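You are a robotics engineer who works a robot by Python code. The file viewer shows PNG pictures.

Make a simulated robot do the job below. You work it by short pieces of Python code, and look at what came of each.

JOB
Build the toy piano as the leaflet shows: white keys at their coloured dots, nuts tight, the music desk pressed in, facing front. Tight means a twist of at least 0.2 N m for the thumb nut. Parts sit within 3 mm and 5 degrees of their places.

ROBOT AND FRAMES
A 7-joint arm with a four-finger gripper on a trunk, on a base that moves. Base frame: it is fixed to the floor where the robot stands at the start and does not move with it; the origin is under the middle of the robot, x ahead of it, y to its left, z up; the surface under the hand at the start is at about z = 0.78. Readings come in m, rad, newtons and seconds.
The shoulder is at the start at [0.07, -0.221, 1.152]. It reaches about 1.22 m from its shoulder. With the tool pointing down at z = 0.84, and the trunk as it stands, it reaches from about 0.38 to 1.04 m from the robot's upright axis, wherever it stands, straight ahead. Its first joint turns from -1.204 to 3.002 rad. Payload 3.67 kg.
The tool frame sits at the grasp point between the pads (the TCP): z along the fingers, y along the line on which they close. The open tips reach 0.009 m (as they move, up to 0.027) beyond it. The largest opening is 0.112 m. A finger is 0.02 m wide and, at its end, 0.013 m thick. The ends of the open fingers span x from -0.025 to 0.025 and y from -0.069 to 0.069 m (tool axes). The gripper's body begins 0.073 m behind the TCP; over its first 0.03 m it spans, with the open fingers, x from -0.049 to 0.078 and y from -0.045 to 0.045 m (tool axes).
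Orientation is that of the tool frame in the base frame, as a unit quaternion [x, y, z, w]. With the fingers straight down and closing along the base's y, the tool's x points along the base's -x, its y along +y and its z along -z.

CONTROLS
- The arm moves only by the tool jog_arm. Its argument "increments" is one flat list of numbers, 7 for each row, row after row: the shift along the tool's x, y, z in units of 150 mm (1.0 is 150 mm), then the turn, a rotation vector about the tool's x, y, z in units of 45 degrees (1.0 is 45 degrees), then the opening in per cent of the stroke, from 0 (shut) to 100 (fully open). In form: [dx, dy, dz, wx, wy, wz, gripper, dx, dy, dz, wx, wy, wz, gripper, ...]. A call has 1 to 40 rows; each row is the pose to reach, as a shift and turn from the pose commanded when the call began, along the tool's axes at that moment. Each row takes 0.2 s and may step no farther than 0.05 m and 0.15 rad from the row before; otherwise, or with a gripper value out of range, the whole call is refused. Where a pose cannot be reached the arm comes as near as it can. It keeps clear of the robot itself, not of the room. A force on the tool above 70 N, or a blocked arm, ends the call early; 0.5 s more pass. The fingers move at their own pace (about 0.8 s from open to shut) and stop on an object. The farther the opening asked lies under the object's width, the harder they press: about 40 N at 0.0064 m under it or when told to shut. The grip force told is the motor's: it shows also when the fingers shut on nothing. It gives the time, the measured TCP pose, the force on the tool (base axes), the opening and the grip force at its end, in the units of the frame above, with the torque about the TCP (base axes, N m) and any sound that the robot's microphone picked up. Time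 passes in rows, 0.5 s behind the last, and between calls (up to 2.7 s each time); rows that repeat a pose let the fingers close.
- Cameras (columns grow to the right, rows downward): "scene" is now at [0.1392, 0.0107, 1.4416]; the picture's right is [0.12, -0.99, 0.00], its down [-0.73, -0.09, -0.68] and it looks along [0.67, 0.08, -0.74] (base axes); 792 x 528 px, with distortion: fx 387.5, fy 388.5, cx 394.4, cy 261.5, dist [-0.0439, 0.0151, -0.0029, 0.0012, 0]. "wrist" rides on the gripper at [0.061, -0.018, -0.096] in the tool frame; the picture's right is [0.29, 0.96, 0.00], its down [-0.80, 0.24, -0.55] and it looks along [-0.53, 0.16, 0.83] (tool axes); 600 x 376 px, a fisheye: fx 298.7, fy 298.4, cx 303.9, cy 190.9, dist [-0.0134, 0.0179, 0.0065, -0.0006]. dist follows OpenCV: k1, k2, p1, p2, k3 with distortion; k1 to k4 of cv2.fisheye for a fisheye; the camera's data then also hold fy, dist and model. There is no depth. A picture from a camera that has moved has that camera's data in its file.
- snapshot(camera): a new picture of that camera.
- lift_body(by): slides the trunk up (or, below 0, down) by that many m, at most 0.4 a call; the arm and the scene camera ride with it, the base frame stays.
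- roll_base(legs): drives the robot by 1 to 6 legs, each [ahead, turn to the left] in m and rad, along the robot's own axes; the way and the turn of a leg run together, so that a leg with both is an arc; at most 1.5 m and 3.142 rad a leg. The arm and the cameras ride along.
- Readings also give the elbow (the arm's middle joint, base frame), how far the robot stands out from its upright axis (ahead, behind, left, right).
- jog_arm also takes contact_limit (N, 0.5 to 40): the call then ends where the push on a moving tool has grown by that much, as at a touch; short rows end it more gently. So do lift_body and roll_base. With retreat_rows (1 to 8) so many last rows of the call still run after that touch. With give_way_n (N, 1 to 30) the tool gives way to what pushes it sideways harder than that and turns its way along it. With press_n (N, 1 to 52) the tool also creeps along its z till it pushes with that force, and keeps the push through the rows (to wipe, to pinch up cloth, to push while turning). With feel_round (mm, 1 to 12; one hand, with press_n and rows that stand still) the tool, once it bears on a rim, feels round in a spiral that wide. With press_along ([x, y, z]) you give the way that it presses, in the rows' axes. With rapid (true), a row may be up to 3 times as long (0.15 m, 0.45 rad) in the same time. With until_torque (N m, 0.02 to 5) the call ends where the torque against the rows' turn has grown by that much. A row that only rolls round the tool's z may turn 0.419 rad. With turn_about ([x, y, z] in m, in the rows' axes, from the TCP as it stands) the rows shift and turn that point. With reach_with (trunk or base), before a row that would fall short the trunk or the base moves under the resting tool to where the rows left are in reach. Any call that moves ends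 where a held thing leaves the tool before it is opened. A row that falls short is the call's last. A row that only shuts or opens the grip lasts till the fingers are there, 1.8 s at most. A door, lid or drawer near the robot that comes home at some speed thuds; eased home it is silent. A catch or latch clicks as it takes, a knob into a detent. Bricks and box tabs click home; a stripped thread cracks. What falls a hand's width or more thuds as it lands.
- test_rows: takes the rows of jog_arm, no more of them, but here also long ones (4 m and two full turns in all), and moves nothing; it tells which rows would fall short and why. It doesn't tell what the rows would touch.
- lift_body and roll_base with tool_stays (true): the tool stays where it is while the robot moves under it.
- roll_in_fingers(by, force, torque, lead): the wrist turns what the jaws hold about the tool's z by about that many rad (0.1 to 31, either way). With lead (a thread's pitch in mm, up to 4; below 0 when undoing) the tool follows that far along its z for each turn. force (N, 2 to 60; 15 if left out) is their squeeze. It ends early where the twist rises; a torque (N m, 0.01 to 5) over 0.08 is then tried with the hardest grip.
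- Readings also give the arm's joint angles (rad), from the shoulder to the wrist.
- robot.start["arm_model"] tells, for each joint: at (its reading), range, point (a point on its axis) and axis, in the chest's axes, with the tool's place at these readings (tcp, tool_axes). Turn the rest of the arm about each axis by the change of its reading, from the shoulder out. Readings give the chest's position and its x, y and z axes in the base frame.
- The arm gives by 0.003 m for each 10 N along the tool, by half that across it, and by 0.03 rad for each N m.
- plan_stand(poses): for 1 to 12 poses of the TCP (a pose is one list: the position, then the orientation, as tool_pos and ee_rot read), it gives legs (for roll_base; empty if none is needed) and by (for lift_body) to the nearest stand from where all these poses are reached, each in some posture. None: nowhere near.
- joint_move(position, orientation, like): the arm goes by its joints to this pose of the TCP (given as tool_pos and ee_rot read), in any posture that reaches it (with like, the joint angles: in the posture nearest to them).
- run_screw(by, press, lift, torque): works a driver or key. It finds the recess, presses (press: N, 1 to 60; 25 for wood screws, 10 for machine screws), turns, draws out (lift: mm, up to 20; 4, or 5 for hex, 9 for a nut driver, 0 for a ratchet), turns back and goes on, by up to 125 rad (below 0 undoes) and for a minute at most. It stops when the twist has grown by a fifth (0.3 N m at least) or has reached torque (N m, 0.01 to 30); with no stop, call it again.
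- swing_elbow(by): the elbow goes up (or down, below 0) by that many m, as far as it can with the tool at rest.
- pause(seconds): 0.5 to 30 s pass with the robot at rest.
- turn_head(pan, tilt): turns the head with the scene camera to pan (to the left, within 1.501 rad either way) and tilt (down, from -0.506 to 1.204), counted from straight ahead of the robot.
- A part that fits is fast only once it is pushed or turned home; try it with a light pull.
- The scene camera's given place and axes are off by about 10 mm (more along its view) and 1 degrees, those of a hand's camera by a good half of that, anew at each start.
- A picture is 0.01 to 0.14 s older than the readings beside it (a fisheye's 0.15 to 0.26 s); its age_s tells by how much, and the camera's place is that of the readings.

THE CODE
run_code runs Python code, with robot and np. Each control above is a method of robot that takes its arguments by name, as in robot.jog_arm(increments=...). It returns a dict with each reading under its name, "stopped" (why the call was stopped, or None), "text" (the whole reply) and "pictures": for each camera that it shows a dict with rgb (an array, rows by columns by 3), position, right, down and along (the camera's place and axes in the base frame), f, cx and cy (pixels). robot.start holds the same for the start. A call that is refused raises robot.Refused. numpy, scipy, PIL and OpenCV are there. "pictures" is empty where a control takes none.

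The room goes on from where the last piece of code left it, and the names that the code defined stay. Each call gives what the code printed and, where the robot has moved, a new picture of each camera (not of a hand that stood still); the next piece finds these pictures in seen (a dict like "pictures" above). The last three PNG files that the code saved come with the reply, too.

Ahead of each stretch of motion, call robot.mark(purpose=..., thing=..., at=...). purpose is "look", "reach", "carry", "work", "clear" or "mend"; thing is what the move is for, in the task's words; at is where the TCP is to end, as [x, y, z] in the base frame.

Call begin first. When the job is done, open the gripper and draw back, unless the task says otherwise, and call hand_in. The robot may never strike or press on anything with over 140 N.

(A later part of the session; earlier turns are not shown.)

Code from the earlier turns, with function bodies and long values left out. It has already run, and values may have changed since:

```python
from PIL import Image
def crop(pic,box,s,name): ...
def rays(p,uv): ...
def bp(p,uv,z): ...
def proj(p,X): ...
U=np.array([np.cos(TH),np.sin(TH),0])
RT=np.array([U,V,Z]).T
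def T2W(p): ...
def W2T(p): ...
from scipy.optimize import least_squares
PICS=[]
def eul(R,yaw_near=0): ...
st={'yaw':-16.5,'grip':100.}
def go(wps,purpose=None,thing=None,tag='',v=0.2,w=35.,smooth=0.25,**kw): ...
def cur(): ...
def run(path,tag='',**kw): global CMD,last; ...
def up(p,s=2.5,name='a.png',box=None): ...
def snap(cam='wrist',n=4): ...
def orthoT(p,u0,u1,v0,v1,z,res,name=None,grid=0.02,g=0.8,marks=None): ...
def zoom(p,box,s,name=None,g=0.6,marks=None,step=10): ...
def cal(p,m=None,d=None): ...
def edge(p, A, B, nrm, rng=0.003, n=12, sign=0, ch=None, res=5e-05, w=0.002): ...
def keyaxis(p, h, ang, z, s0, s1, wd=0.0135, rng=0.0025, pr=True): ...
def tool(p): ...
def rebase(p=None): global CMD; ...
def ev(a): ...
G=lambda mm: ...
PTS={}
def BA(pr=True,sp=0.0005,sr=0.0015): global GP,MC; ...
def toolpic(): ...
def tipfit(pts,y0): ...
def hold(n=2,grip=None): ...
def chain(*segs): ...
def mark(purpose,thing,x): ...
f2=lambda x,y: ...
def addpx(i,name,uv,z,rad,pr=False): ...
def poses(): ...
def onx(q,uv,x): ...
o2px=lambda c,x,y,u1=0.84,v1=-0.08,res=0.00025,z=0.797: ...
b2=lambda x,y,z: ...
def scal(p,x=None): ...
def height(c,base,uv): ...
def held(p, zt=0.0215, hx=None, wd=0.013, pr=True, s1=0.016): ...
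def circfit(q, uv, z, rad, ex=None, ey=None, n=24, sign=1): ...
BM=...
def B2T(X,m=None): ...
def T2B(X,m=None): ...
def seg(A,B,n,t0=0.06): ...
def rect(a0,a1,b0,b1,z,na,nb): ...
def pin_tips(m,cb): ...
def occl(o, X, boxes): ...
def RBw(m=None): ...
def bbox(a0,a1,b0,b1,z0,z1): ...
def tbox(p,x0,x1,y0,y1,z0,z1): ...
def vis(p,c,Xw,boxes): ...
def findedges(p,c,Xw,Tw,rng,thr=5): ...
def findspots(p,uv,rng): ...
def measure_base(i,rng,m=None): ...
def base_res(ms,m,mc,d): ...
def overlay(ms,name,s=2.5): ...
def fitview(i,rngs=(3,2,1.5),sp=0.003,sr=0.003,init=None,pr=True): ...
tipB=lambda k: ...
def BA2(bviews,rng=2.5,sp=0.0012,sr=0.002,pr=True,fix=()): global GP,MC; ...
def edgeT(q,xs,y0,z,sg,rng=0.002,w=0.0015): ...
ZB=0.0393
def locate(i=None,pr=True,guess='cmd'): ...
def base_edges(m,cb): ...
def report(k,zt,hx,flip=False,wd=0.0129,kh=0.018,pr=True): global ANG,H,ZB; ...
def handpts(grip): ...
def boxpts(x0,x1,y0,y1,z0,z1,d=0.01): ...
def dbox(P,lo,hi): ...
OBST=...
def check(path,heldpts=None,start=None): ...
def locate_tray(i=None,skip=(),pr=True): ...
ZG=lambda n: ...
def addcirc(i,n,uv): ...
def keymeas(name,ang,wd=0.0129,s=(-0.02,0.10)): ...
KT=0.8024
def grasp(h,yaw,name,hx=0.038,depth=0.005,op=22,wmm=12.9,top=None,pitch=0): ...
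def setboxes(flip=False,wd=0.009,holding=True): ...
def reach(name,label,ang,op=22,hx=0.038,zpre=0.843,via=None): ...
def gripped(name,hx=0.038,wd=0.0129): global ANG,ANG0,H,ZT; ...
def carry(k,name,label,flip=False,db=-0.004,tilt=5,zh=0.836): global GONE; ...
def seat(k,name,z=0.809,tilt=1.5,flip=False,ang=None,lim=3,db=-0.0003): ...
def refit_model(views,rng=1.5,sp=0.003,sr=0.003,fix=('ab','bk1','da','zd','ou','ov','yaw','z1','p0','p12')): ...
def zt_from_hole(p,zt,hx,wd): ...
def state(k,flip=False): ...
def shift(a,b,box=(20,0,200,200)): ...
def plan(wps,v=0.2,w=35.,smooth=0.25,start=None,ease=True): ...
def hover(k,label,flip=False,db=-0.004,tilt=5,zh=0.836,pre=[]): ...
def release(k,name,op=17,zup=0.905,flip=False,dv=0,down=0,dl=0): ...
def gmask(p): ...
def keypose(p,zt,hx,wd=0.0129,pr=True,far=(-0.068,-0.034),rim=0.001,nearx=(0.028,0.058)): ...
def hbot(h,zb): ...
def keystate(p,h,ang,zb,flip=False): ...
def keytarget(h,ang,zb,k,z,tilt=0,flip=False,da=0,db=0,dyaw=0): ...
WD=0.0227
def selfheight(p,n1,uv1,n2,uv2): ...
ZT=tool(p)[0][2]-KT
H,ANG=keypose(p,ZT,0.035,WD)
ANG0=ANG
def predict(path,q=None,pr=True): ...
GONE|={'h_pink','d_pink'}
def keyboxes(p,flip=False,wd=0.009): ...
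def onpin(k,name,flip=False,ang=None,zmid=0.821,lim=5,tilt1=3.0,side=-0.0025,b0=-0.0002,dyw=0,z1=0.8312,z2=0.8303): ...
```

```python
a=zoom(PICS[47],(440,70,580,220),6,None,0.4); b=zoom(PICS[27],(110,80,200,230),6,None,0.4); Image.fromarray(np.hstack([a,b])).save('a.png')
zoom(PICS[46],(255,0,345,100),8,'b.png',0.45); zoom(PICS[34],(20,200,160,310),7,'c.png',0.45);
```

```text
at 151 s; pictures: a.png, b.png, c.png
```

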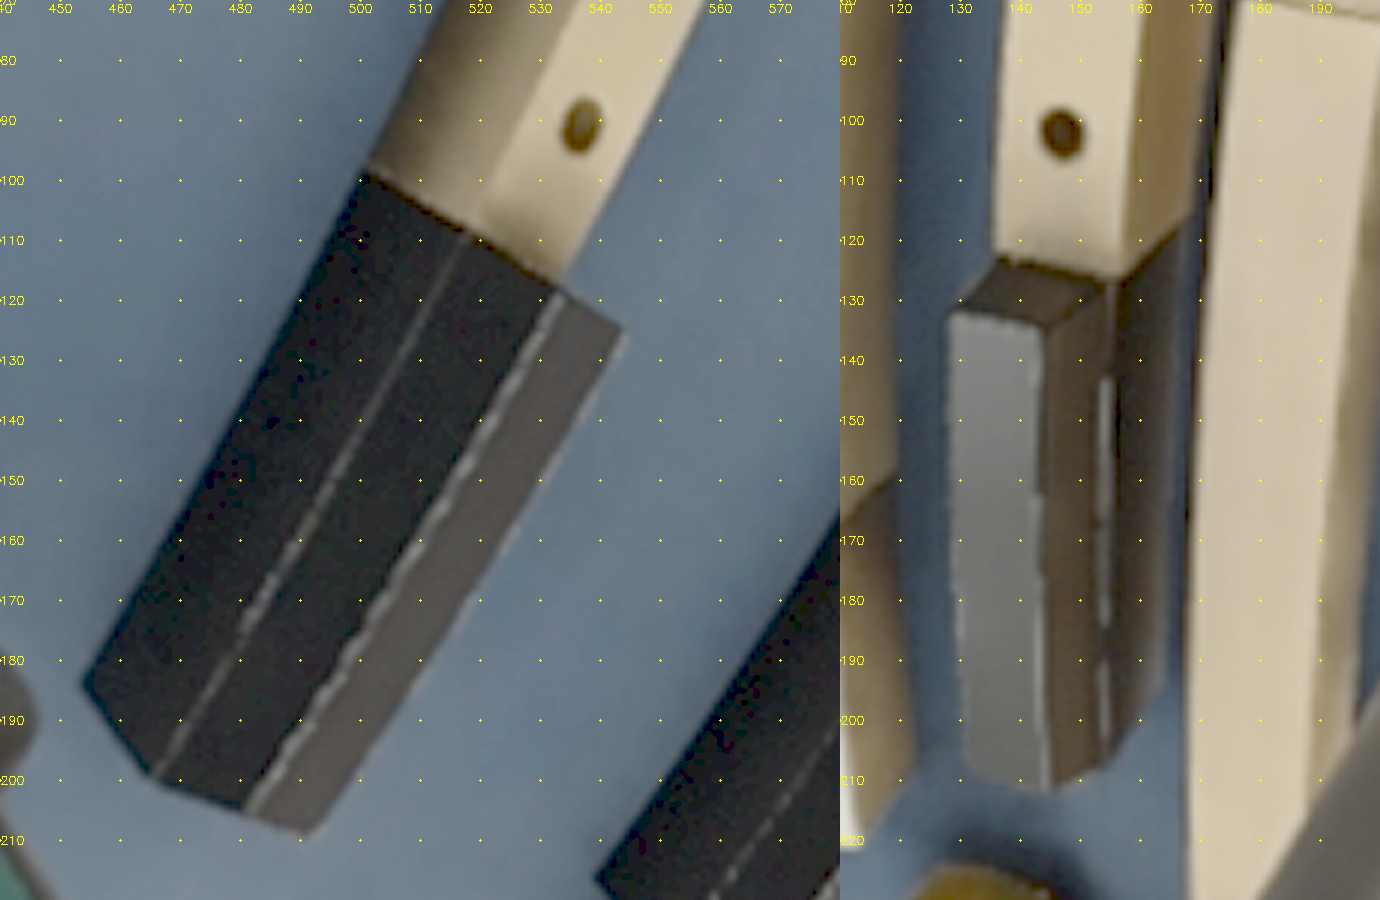

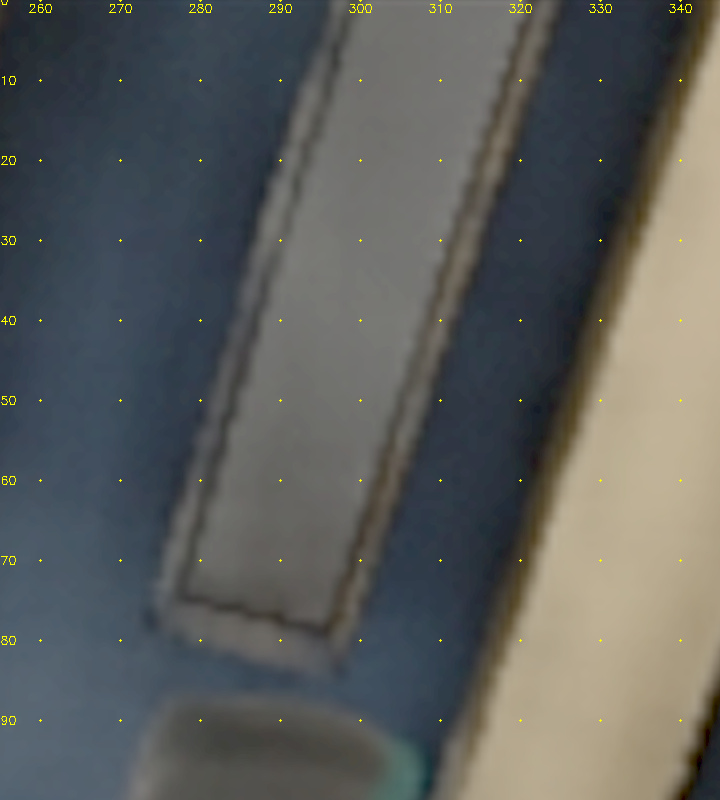

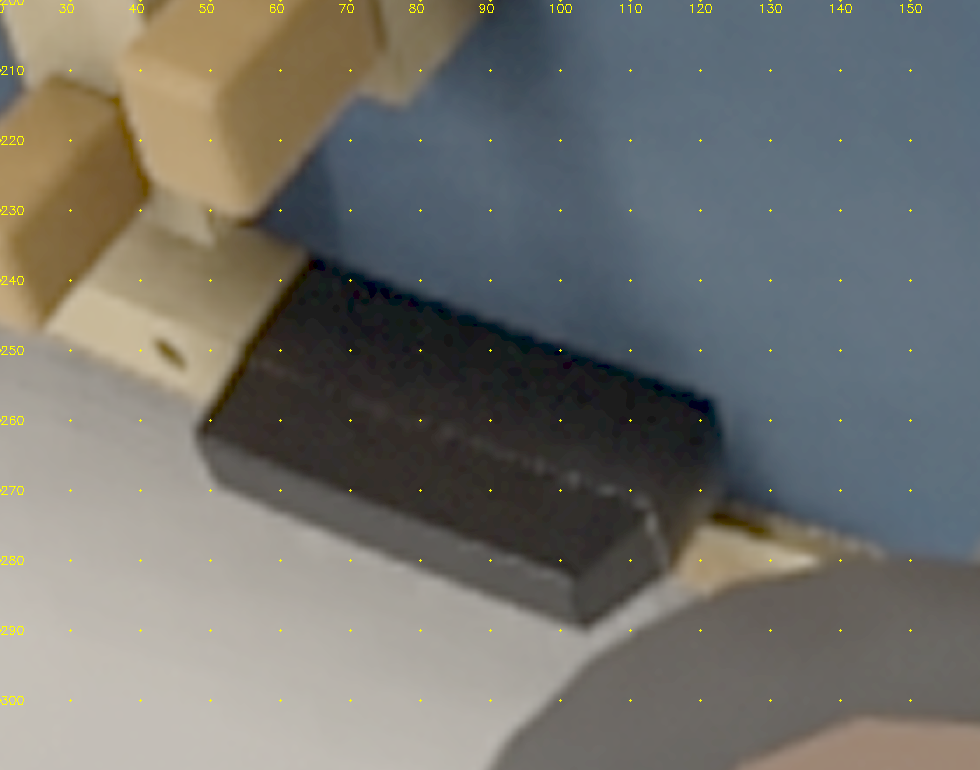

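```python
c=cal(PICS[47]); P0=W2T(bp(c,[(519.5,109)],0.8024)[0]); print('rear corner',P0,'hole',PTS['h_b2'])
def onu(c,uv,u):
    d=rays(c,uv); o=c['position']; return W2T(o+d*((u-o@U)/(d@U))[:,None])
print(onu(c,[(501,98),(453.5,184),(465.5,199)],P0[0])); print(onu(c,[(533,119),(481,205.5)],P0[0]+0.0018),onu(c,[(544,125),(492,209)],P0[0]+0.0102))
c=cal(PICS[46]); print('top face',W2T(bp(c,[(277.5,74.5),(296,78.5)],0.8135)),'foot',W2T(bp(c,[(274,79),(298,84)],0.8024)))
c=cal(PICS[33]); print('b5',W2T(bp(c,[(62,227)],0.802)),PTS['h_b5']); orthoT(c,0.64,0.89,0.33,0.44,0.8024,0.0003,'a.png',0.02,0.6)
orthoT(cal(PICS[0]),0.64,0.89,0.33,0.44,0.8024,0.0003,'b.png',0.02,0.6);
rebase(); x=cur()
h=PTS['h_b1']; t=h+0.038*ev(-91.5)
pth=plan([[0.65,-0.25,0.935,-172,0,0,G(20)],[0.70,-0.05,0.935,-130,0,0,G(20)],[t[0],t[1],0.89,-91.5,0,0,G(20)],[t[0],t[1],0.85,-91.5,0,0,G(20),0.1]],v=0.2,w=38); check(pth); predict(pth);
```

```text
rear corner [0.8849 0.2264 0.8024] hole [0.8906 0.238  0.802 ]
[[0.8849 0.2264 0.7859]
 [0.8849 0.1708 0.7832]
 [0.8849 0.1715 0.7992]]
[[0.8867 0.2258 0.8118]
 [0.8867 0.1759 0.8102]] [[0.8951 0.226  0.8119]
 [0.8951 0.1758 0.8103]]
top face [[0.7585 0.1346 0.8135]
 [0.767  0.1348 0.8135]] foot [[0.757  0.1295 0.8024]
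 [0.7689 0.1299 0.8024]]
b5 [[0.7346 0.3801 0.802 ]] [0.7372 0.3795 0.8014]
rows 17 clearance mm: {'hand-rodL': (22, 6.2)}
elbow end [ 0.633 -0.15   1.421] min v -0.355 max u 0.633 q end [ 2.18  0.16  0.57  1.8   2.22  0.72 -0.28] limit margin [0.2  0.57 1.98 0.16 0.46 1.25 2.5 ]
at 151 s; pictures: a.png, b.png
```

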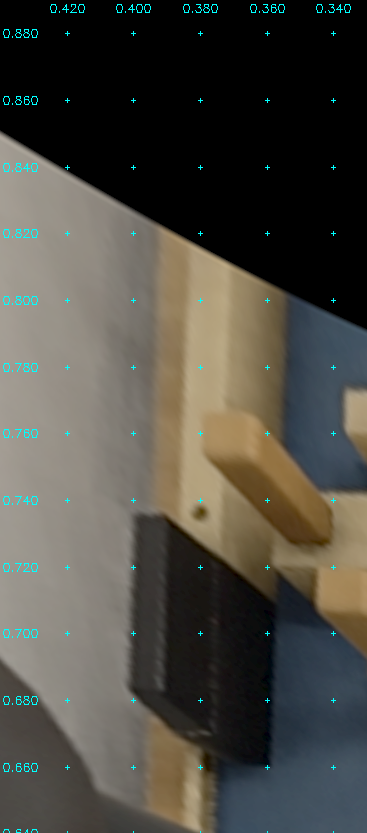

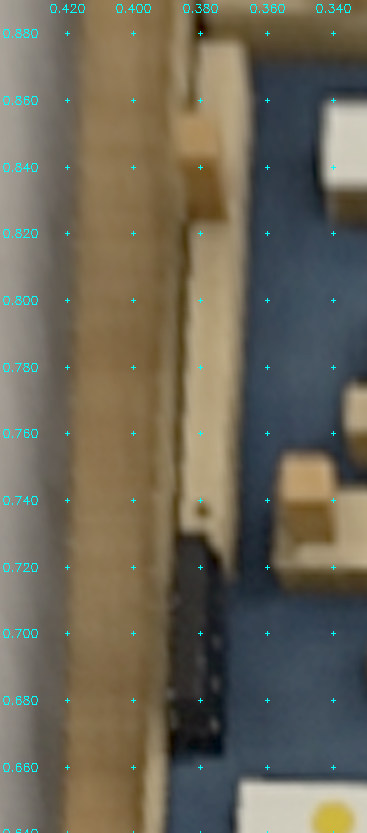

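```python
mark('reach','black key',pth[-1]); run(pth,'b1 pre'); locate_tray()
def keymeasB(name,ang):
    p=PICS[-1]; c=cal(p); z=KT-0.0002
    cc,r,e=circfit(c,proj(c,T2W(PTS[name]))[0],z,0.0024); h=W2T(cc)
    t,R=tool(p); q=held(p); hl=(cc-t)@R; a0=np.radians(((ang-eul(R,ang)[0]+90)%180)-90)
    zf=lambda x:hl[2]-(x-hl[0])*np.sin(np.radians(eul(R,ang)[1]))
    xs=np.linspace(hl[0]-0.008,0.064,12)
    E=np.array([edgeT(q,[x_],hl[1]+a0*(hl[0]-x_)+0.006,zf(x_),1,0.0012)[0] for x_ in xs])
    f_=least_squares(lambda a:(a[0]+a[1]*(E[:,0]-hl[0])-E[:,1])*1e3,[hl[1]+0.006,-a0],loss='cauchy',f_scale=0.1)
    yaw=eul(R,st['yaw'])[0]-np.degrees(f_.x[1])
    print(name,'hole',h,'r %.2f'%(r*1e3),'moved',((h-PTS[name])*1e3).round(1),'half width %.2f'%((f_.x[0]-hl[1])*1e3),'res %.2f'%np.median(np.abs(f_.fun)),'tool yaw wanted %.2f'%yaw)
    return h,yaw
h,yaw=keymeasB('h_b1',-91.5)
print(keyaxis(cal(PICS[39]),PTS['h_b1'],88.5,KT,0.01,0.07,0.012))
c=cal(PICS[-1]); orthoT(c,0.72,0.81,0.10,0.25,0.8024,0.00013,'a.png',0.01,0.5);
```

```text
stopped: None | t 155.0 | T [0.7624 0.157  0.8542] | F [0.0, -0.6, -1.4] M [0.0, -0.02, -0.01] | w 0.0196 0.0
  q [2.18, 0.168, 0.569, 1.805, 2.225, 0.716, -0.284] elbowT [ 0.632 -0.152  1.421] []
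  # 59 cam-derived T [0.7612 0.1575 0.8538] [-91.55  -0.11   0.  ] | minus cmd mm [-2.3 -0.1  3.8] read-cmd [-1.2 -0.5  4.2]
tray: {'h_b1': 0.1, 'h_b2': 0.1} true [0.7619 0.1573 0.8529] [-91.55  -0.11   0.01] d [ 0.6 -0.2 -0.9] true-cmd [-1.7 -0.3  2.9]
h_b1 hole [0.7644 0.1957 0.8022] r 2.49 moved [-0.1  0.2  0.1] half width 6.17 res 0.03 tool yaw wanted -91.50
 ang 88.56 edges at hole mm [(np.float64(6.63), np.float64(-0.03), np.float64(0.07), 81), (np.float64(-5.72), np.float64(0.05), np.float64(0.04), 86)]
(np.float64(88.5588440476815), np.float64(0.006627342580907608), np.float64(-0.0057243581385313155))
at 155 s; pictures: scene, wrist, a.png
```

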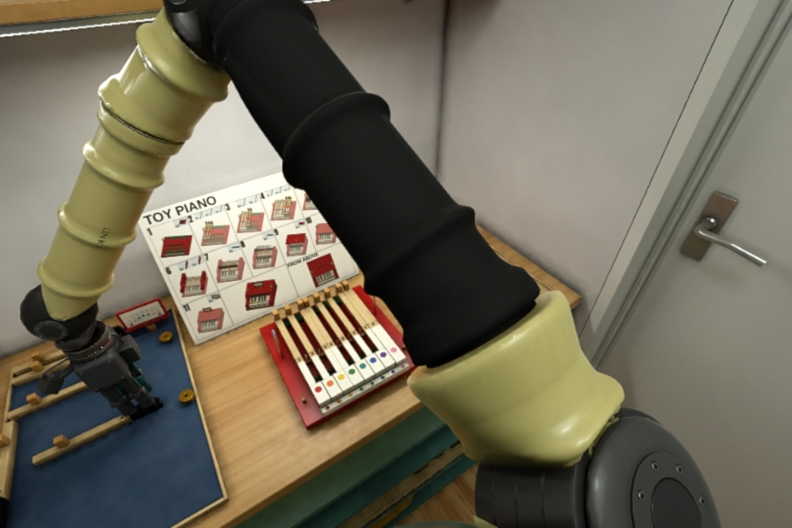

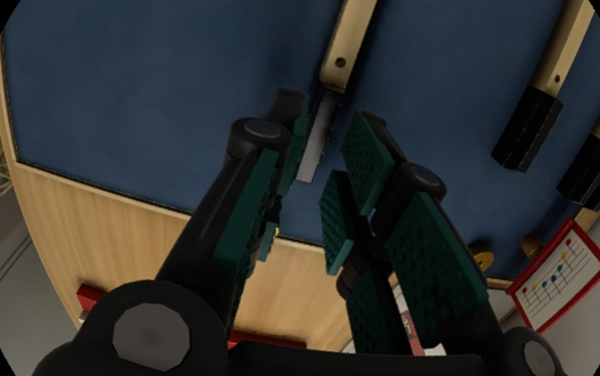

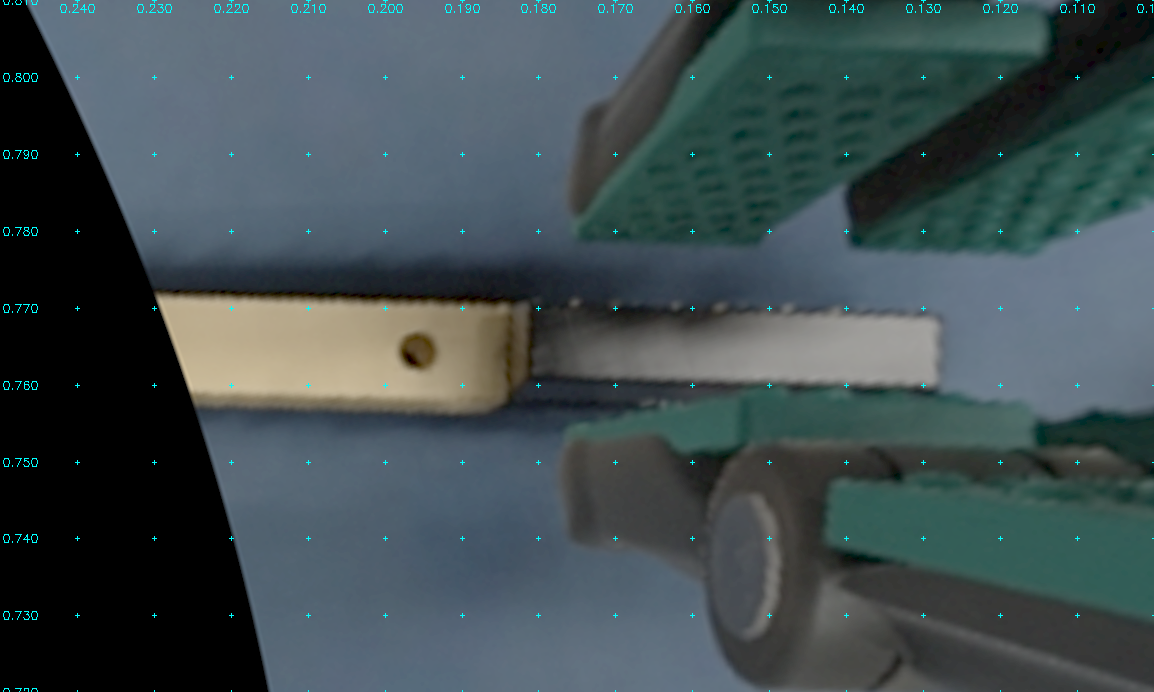

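```python
grasp(h,yaw,'black key',hx=0.0375,depth=-0.002,wmm=11,op=20)
locate_tray(skip=('h_b1',) if 0 else ()); p=PICS[-1]; t,R=tool(p); PIT=eul(R,st['yaw'])[1]; ZT=t[2]-KT; print('zt',ZT,'pitch',PIT)
zoom(p,(270,0,410,220),5,'a.png',0.5);
```

```text
stopped: None | t 156.7 | T [0.7638 0.1577 0.8321] | F [0.4, -0.5, 0.7] M [-0.01, -0.01, -0.02] | w 0.0108 39.6
  q [2.152, 0.152, 0.555, 1.791, 2.215, 0.689, -0.279] elbowT [ 0.638 -0.141  1.407] ['mean force: [-0.42, -0.03, 0.44]']
  # 60 cam-derived T [0.7638 0.1591 0.8311] [-91.4   -0.12  -0.01] | minus cmd mm [ 0.3  0.9 -0.5] read-cmd [ 0.4 -0.5  0.5]
tray: {'h_b1': 0.3, 'h_b2': 1.0} true [0.7634 0.158  0.831 ] [-91.43  -0.13  -0.01] d [-0.3 -1.1 -0.1] true-cmd [ 0.  -0.2 -0.6]
zt 0.02859977452735485 pitch -0.1256396350285552
at 157 s; pictures: scene, wrist, a.png
```

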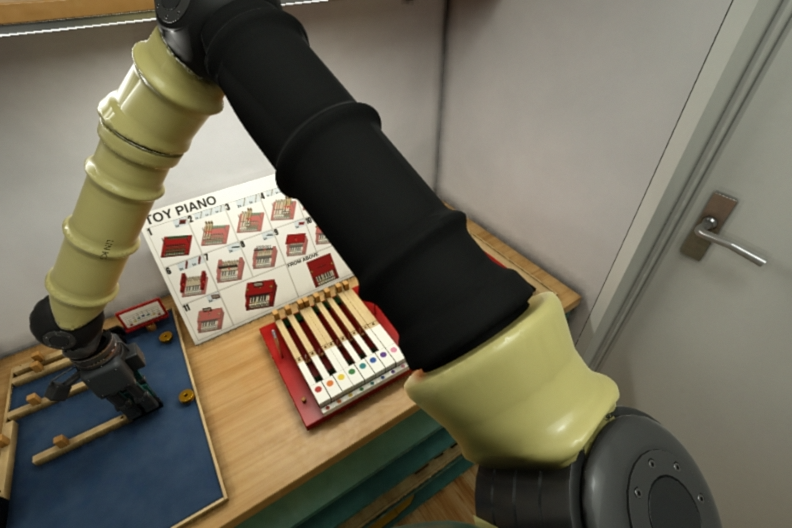

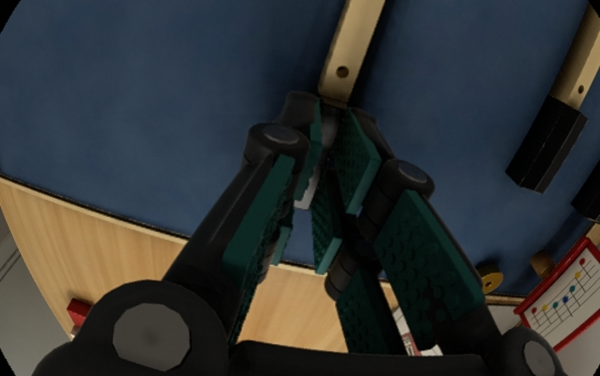

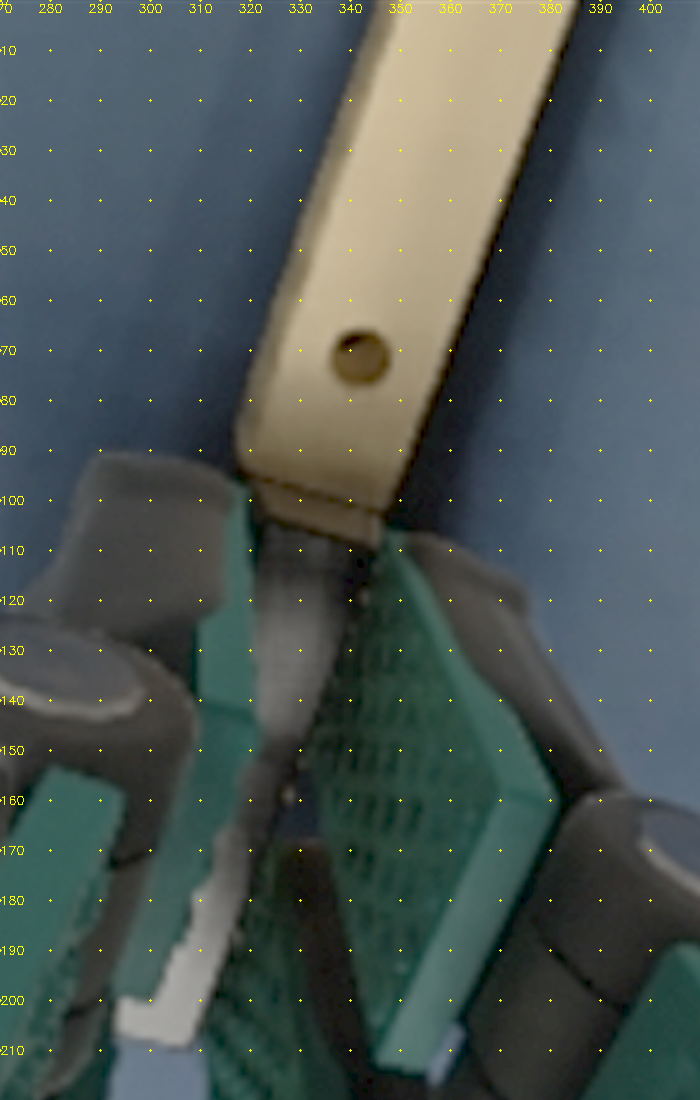

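```python
def keyposeB(p,zt,hx,pr=True):
    q=held(p); s_=np.sin(np.radians(PIT)); zf=lambda x:zt-x*s_
    h,r,e=circfit(q,proj(q,[hx,0,zf(hx)])[0],zf(hx),0.0024); xs=np.linspace(0.031,0.062,12)
    A=np.array([edgeT(q,[x_],0.0062,zf(x_),1,0.001)[0] for x_ in xs]); f_=least_squares(lambda a:(a[0]+a[1]*(A[:,0]-h[0])-A[:,1])*1e3,[0.0062,0],loss='cauchy',f_scale=0.05)
    if pr: print('hole',(h*1e3).round(2),'r %.2f'%(r*1e3),'edge %.2f'%(f_.x[0]*1e3),'edge yaw %.2f'%np.degrees(f_.x[1]))
    return h,0.1
H,ANG=keyposeB(PICS[-1],ZT,0.0378); ANG0=ANG
def slots(i,aa=((-0.062,-0.045),(-0.03,-0.012))):
    p=PICS[i]; c=cal(p); nl=RT.T@RBw()[:,1]; out={}
    for k in(1,3,6,8,10):
        row=[]
        for a0,a1 in aa:
            e=[]
            for kk,sg in((k-1,-1),(k+1,1)):
                b=BM['p%d'%kk]+sg*(0.0066 if kk<5 else 0.0062); A=B2T([a0,b,0.8242]); B=B2T([a1,b,0.8242])
                ok=vis(p,c,T2W(np.array([A,B])),[]).all()
                P,S=edge(c,A,B,sg*nl,0.0018,5,-1); e.append((np.median(T2B(P)[:,1])-BM['p%d'%k])*1e3 if ok else np.nan)
            row.append(np.round(e,1))
        print('slot',k,row)
slots(58); slots(52,((0.008,0.02),(0.06,0.11)))
print({k:round(BM['p%d'%k]*1e3,1) for k in range(13)})
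```

```text
hole [37.57  0.06 28.68] r 2.49 edge 6.23 edge yaw 0.09
slot 1 [array([ 7. , -8.6]), array([ 6.9, -8.4])]
slot 3 [array([ 6.8, -8.8]), array([ 7.1, -8.9])]
slot 6 [array([ 7.3, -7.3]), array([ 7.3, -7.2])]
slot 8 [array([7.5, nan]), array([ 7.5, -7. ])]
slot 10 [array([nan, nan]), array([7.8, nan])]
slot 1 [array([ 6.9, -8.2]), array([nan, nan])]
slot 3 [array([ 7.1, -9.2]), array([nan, nan])]
slot 6 [array([ 6.8, -7.6]), array([nan, nan])]
slot 8 [array([ 7.2, -7.3]), array([nan, nan])]
slot 10 [array([ 7.7, -7.9]), array([nan, nan])]
{0: np.float64(88.7), 1: np.float64(74.3), 2: np.float64(60.0), 3: np.float64(45.6), 4: np.float64(31.2), 5: np.float64(17.2), 6: np.float64(3.4), 7: np.float64(-10.3), 8: np.float64(-24.0), 9: np.float64(-37.7), 10: np.float64(-51.4), 11: np.float64(-65.1), 12: np.float64(-83.9)}
at 157 s; pictures: none, as the robot has not moved
```

```python
print(cur()); print(GONE); print(PTS); print(OBST)
```

```text
[  0.7634   0.1582   0.8316 -91.5011  -0.      -0.       1.7825]
{'d_blue', 'd_orange', 'h_purple', 'h_blue', 'h_teal', 'd_green', 'h_purple2', 'd_purple2', 'h_green', 'd_pink', 'h_pink', 'h_red', 'd_red', 'h_yellow', 'h_red2', 'd_teal', 'h_orange', 'd_yellow'}
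{'d_green': array([0.8461, 0.3143, 0.8028]), 'd_pink': array([0.7243, 0.1355, 0.8028]), 'd_teal': array([0.5561, 0.1414, 0.8028]), 'h_b1': array([0.7646, 0.1955, 0.8021]), 'h_blue': array([0.6858, 0.1884, 0.8011]), 'h_green': array([0.849 , 0.2319, 0.801 ]), 'h_pink': array([0.7272, 0.2173, 0.8011]), 'h_purple': array([0.7854, 0.215 , 0.801 ]), 'h_red': array([0.6016, 0.2298, 0.8011]), 'h_teal': array([0.5574, 0.2233, 0.8011]), 'h_yellow': array([0.6355, 0.258 , 0.8011]), 'd_blue': array([0.6801, 0.1066, 0.8028]), 'h_orange': array([0.9358, 0.2519, 0.8011]), 'h_b2': array([0.8906, 0.238 , 0.802 ]), 'h_b5': array([0.7372, 0.3795, 0.8014]), 'h_b3': array([0.9785, 0.2348, 0.802 ]), 'h_b4': array([1.0076, 0.2335, 0.802 ]), 'd_orange': array([0.9412, 0.3341, 0.8028]), 'd_yellow': array([0.6432, 0.3401, 0.8027]), 'h_purple2': array([0.8004, 0.215 , 0.801 ])}
{'wallL': <function <lambda> at 0x7fb798e9d1c0>, 'wallB': <function <lambda> at 0x7fb798e079c0>, 'wallR': <function <lambda> at 0x7fb798e9c720>, 'shelf': <function <lambda> at 0x7fb798e07880>, 'desk': <function <lambda> at 0x7fb798e063e0>, 'leaflet': <function <lambda> at 0x7fb798e07740>, 'rodL': <function <lambda> at 0x7fb798e076a0>, 'rodR': <function <lambda> at 0x7fb798e07600>}
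at 157 s; pictures: none, as the robot has not moved
```

```python
zoom(PICS[1],(0,0,600,376),2.5,'a.png',0.9,None,0)
zoom(PICS[60],(0,0,600,376),2.5,'b.png',0.8,None,0)
S=snap('scene'); crop(S,(0,0,792,528),2,'c.png')
```

```text
at 157 s; pictures: a.png, b.png, c.png
```

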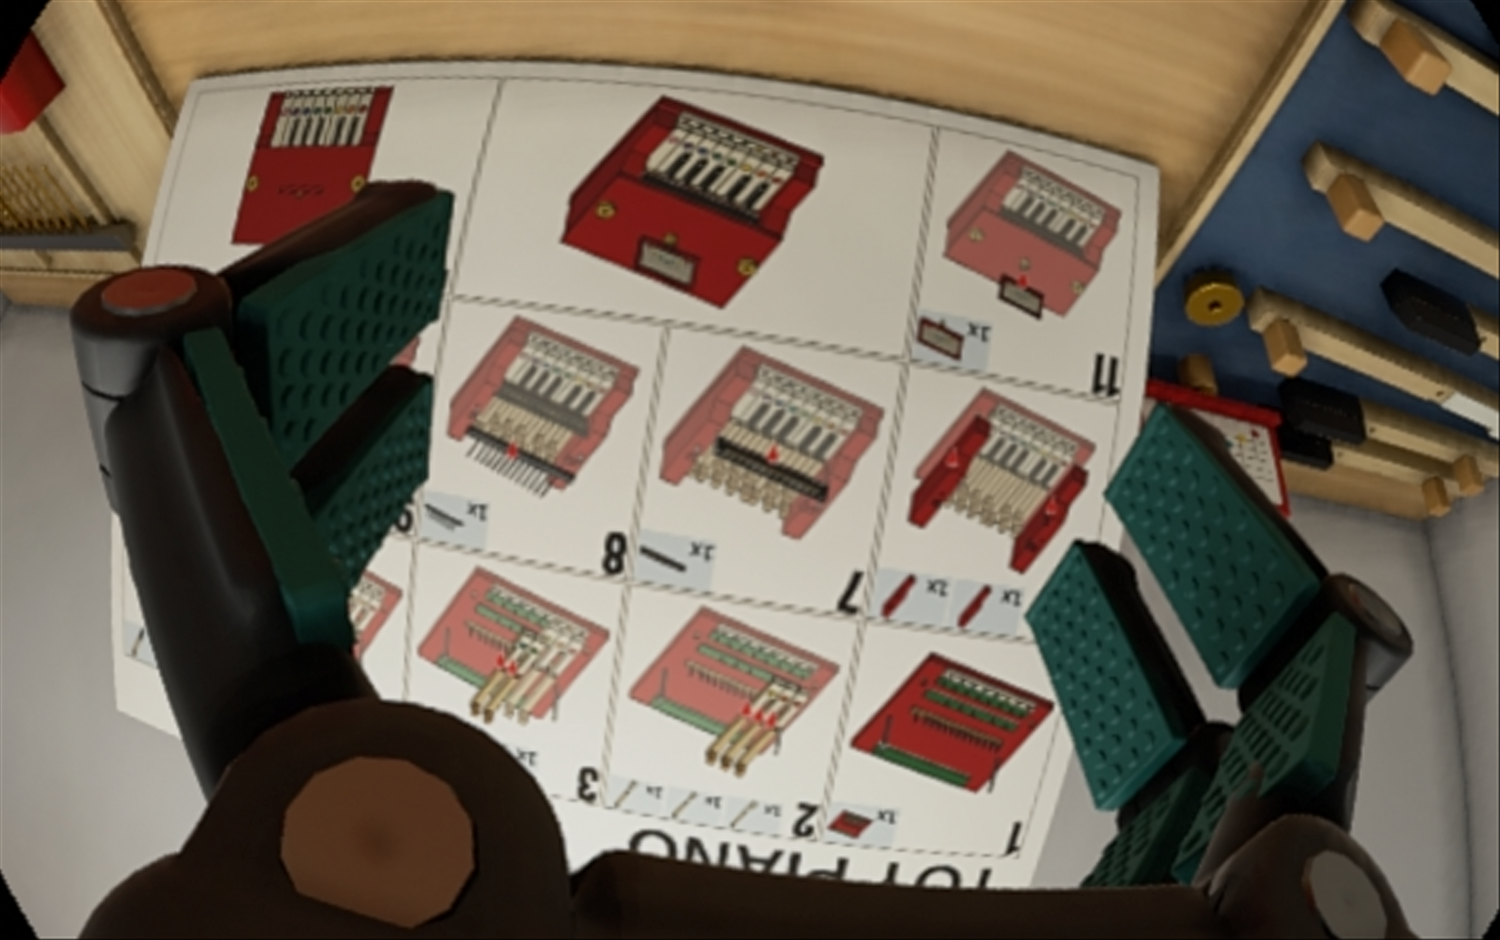

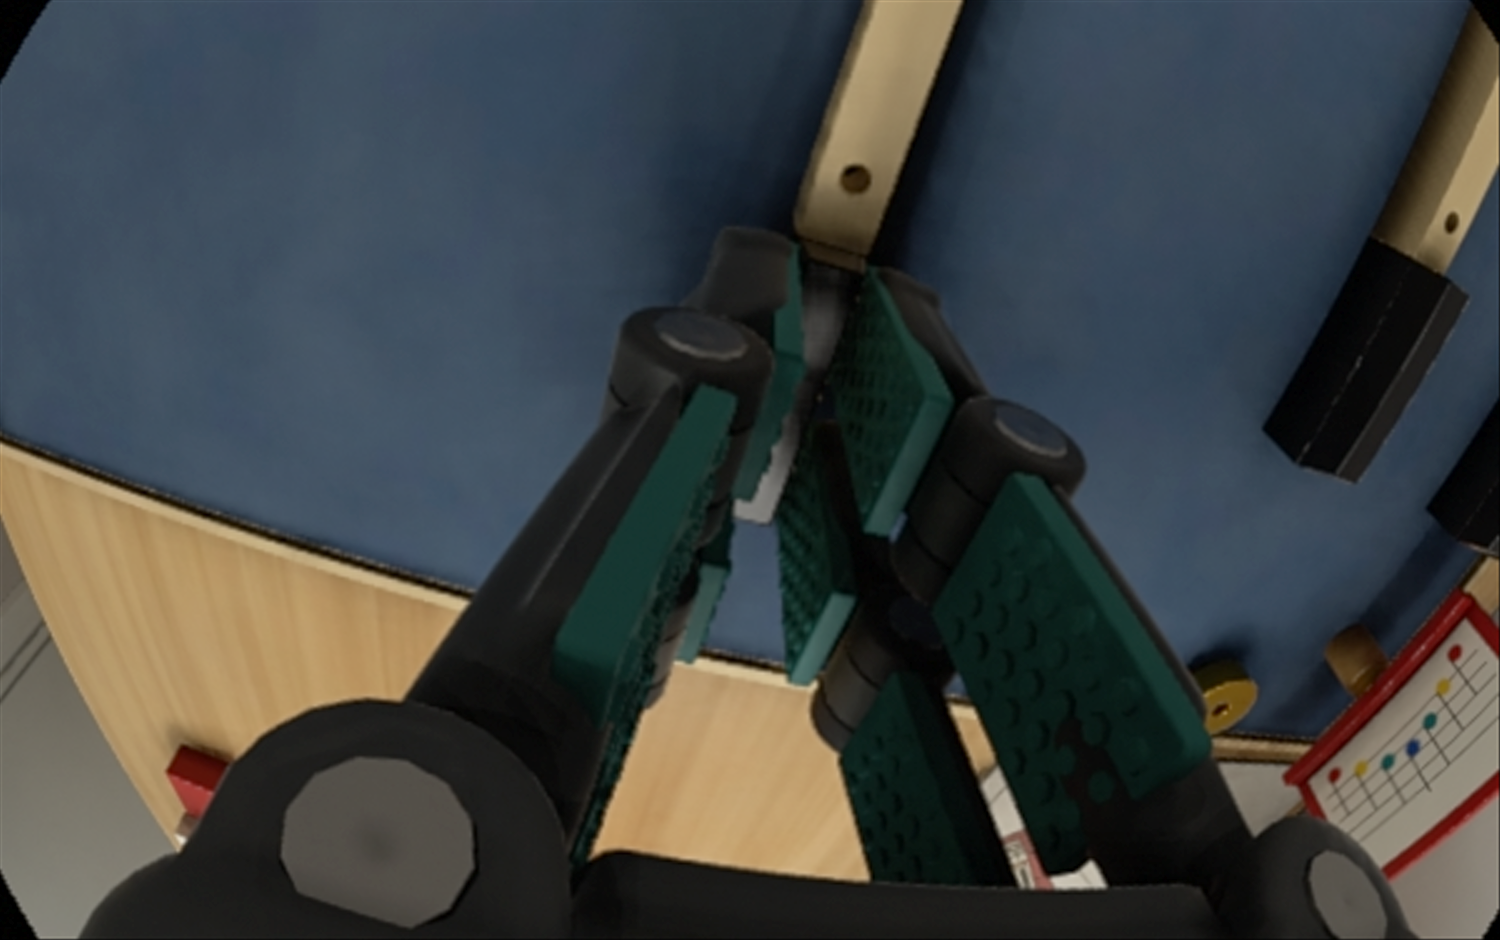

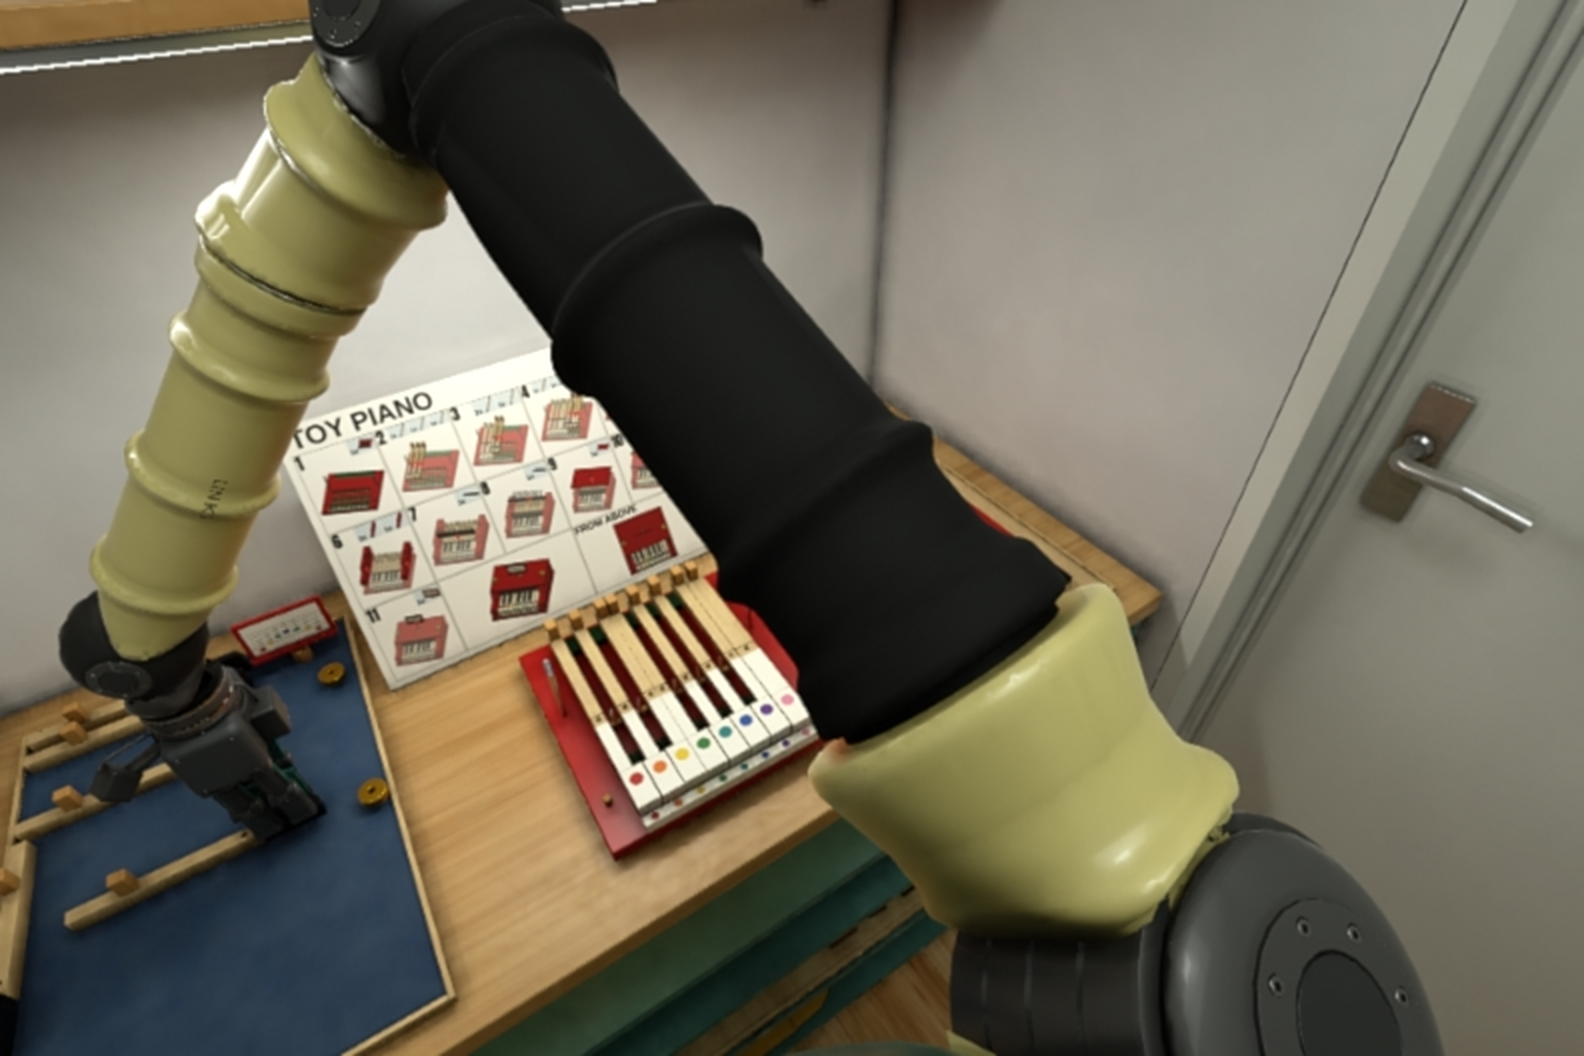

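```python
for i in range(54,61): print(i,PICS[i].get('tag'),W2T(tool(PICS[i])[0]).round(3),eul(tool(PICS[i])[1],-90).round(1))
c=cal(PICS[58]); orthoT(c,0.74,0.84,-0.33,-0.10,0.8446,0.00016,'a.png',0.01)
orthoT(c,0.55,0.84,-0.36,-0.08,0.8246,0.00025,'b.png',0.02)
```

```text
54 pink white key grip [0.725 0.182 0.825] [-92.4   1.4   0.1]
55 pink hover [ 0.636 -0.304  0.874] [-182.2   -3.4    0.1]
56 pink white key on pin [ 0.634 -0.296  0.86 ] [-182.3   -1.8    0.1]
57 pink white key seat [ 0.635 -0.296  0.852] [-182.2   -1.8    0.2]
58 pink white key done [ 0.636 -0.296  0.914] [-182.2   -1.6   -0.2]
59 b1 pre [0.762 0.157 0.853] [-91.5  -0.1   0. ]
60 black key grip [0.763 0.158 0.831] [-91.4  -0.1  -0. ]
at 157 s; pictures: a.png, b.png
```

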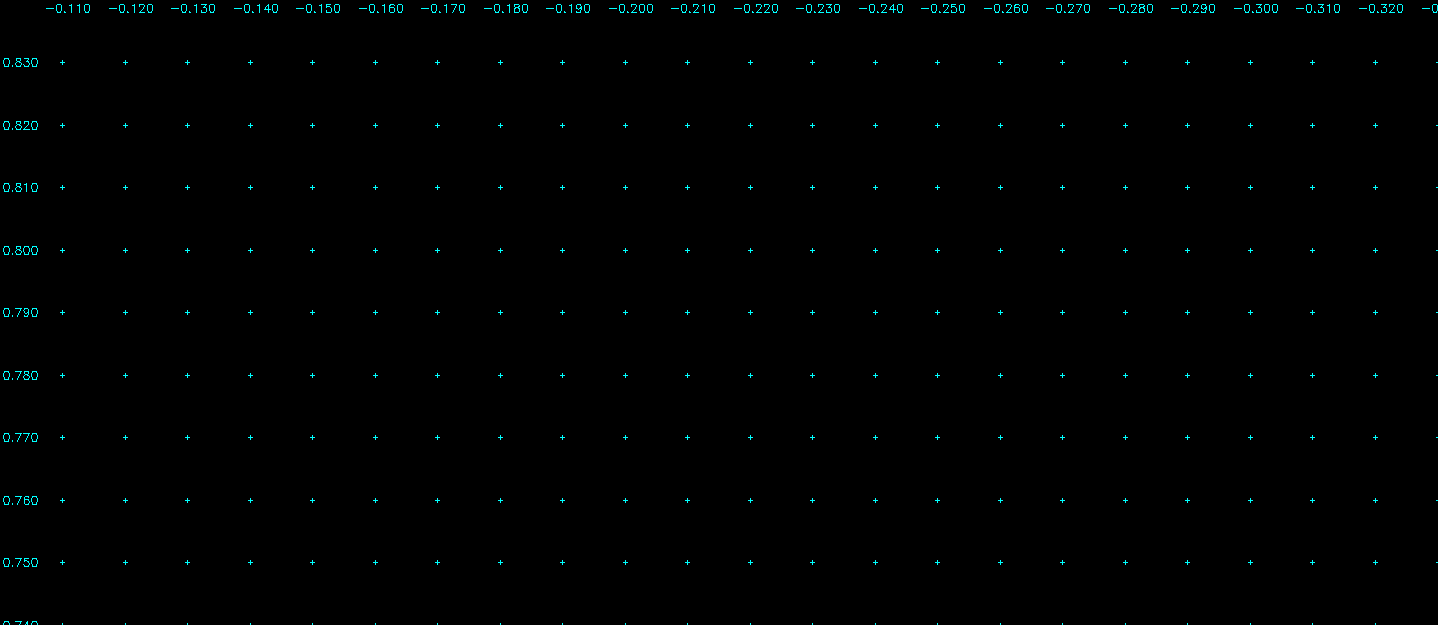

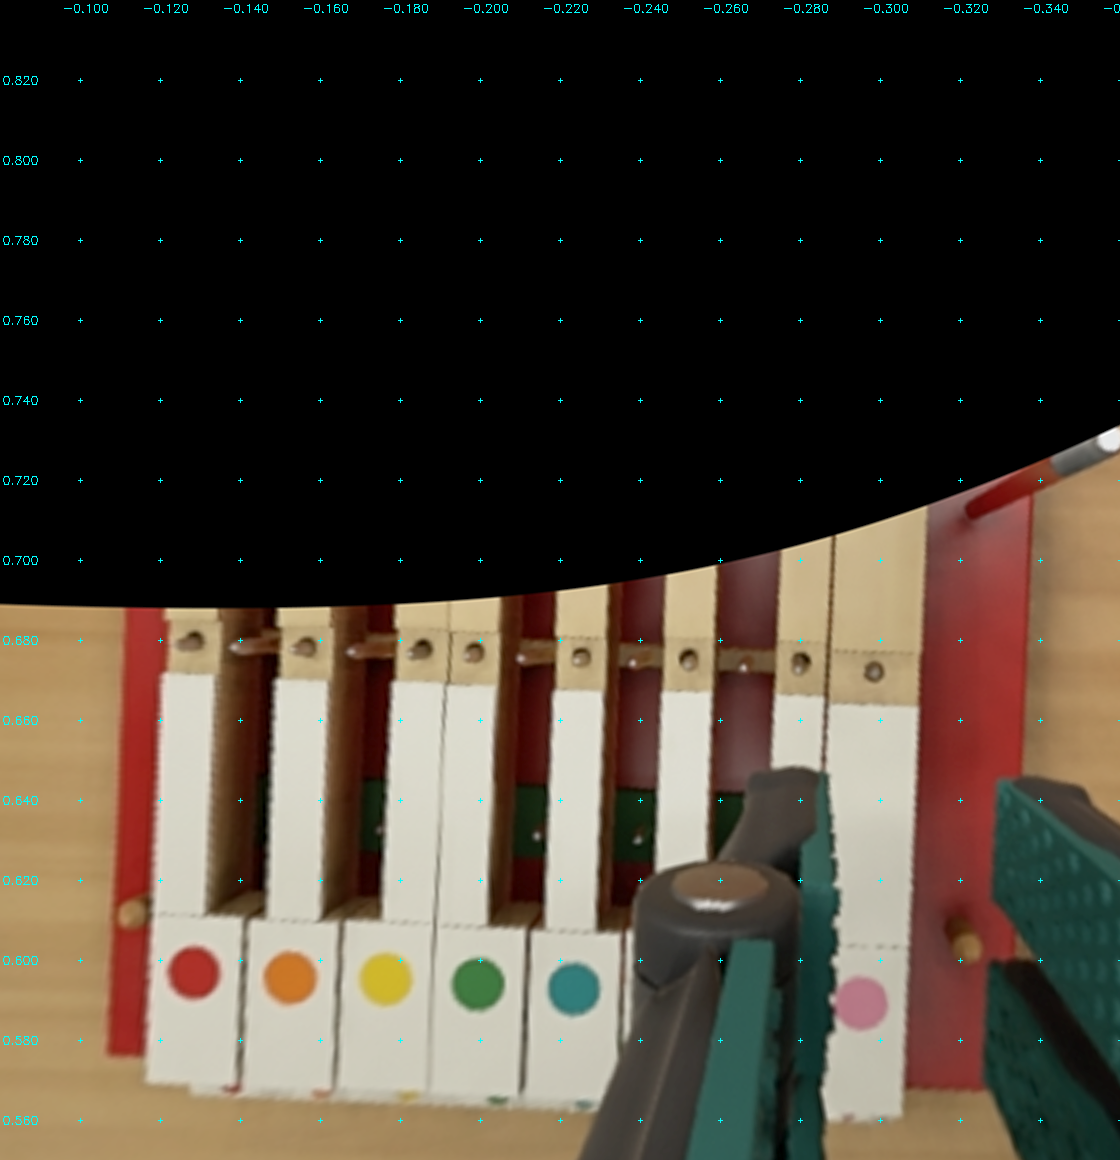

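```python
for i in range(44,54): print(i,PICS[i].get('tag'),W2T(tool(PICS[i])[0]).round(3),eul(tool(PICS[i])[1],-90).round(1))
i=[j for j in range(61) if 'done' in str(PICS[j].get('tag'))][-2]
c=cal(PICS[i]); orthoT(c,0.74,0.84,-0.33,-0.10,0.8446,0.00016,'a.png',0.01)
orthoT(c,0.74,0.84,-0.33,-0.10,0.8246,0.00016,'b.png',0.01)
crop(S,(260,270,370,350),10,'c.png')
```

```text
44 blue white key seat [ 0.71  -0.255  0.853] [-2.1  2.9 -0.2]
45 blue white key done [ 0.71  -0.255  0.904] [-2.1  2.8 -0.2]
46 purple rear [0.782 0.109 0.858] [-91.3   0.3   0. ]
47 purple pre [0.801 0.173 0.825] [-91.3  -0.2   0.2]
48 purple grip [0.801 0.173 0.825] [-91.3  -0.2   0.2]
49 purple white key hover [ 0.711 -0.286  0.881] [-2.   4.7  0.1]
50 purple white key on pin [ 0.713 -0.281  0.861] [-1.9  3.3  0. ]
51 purple white key seat [ 0.713 -0.282  0.852] [-2.4  2.1 -0.4]
52 purple white key done [ 0.713 -0.282  0.902] [-2.3  2.2 -0.6]
53 pink white key pre [0.726 0.185 0.842] [-92.    0.6   0.4]
at 157 s; pictures: a.png, b.png, c.png
```

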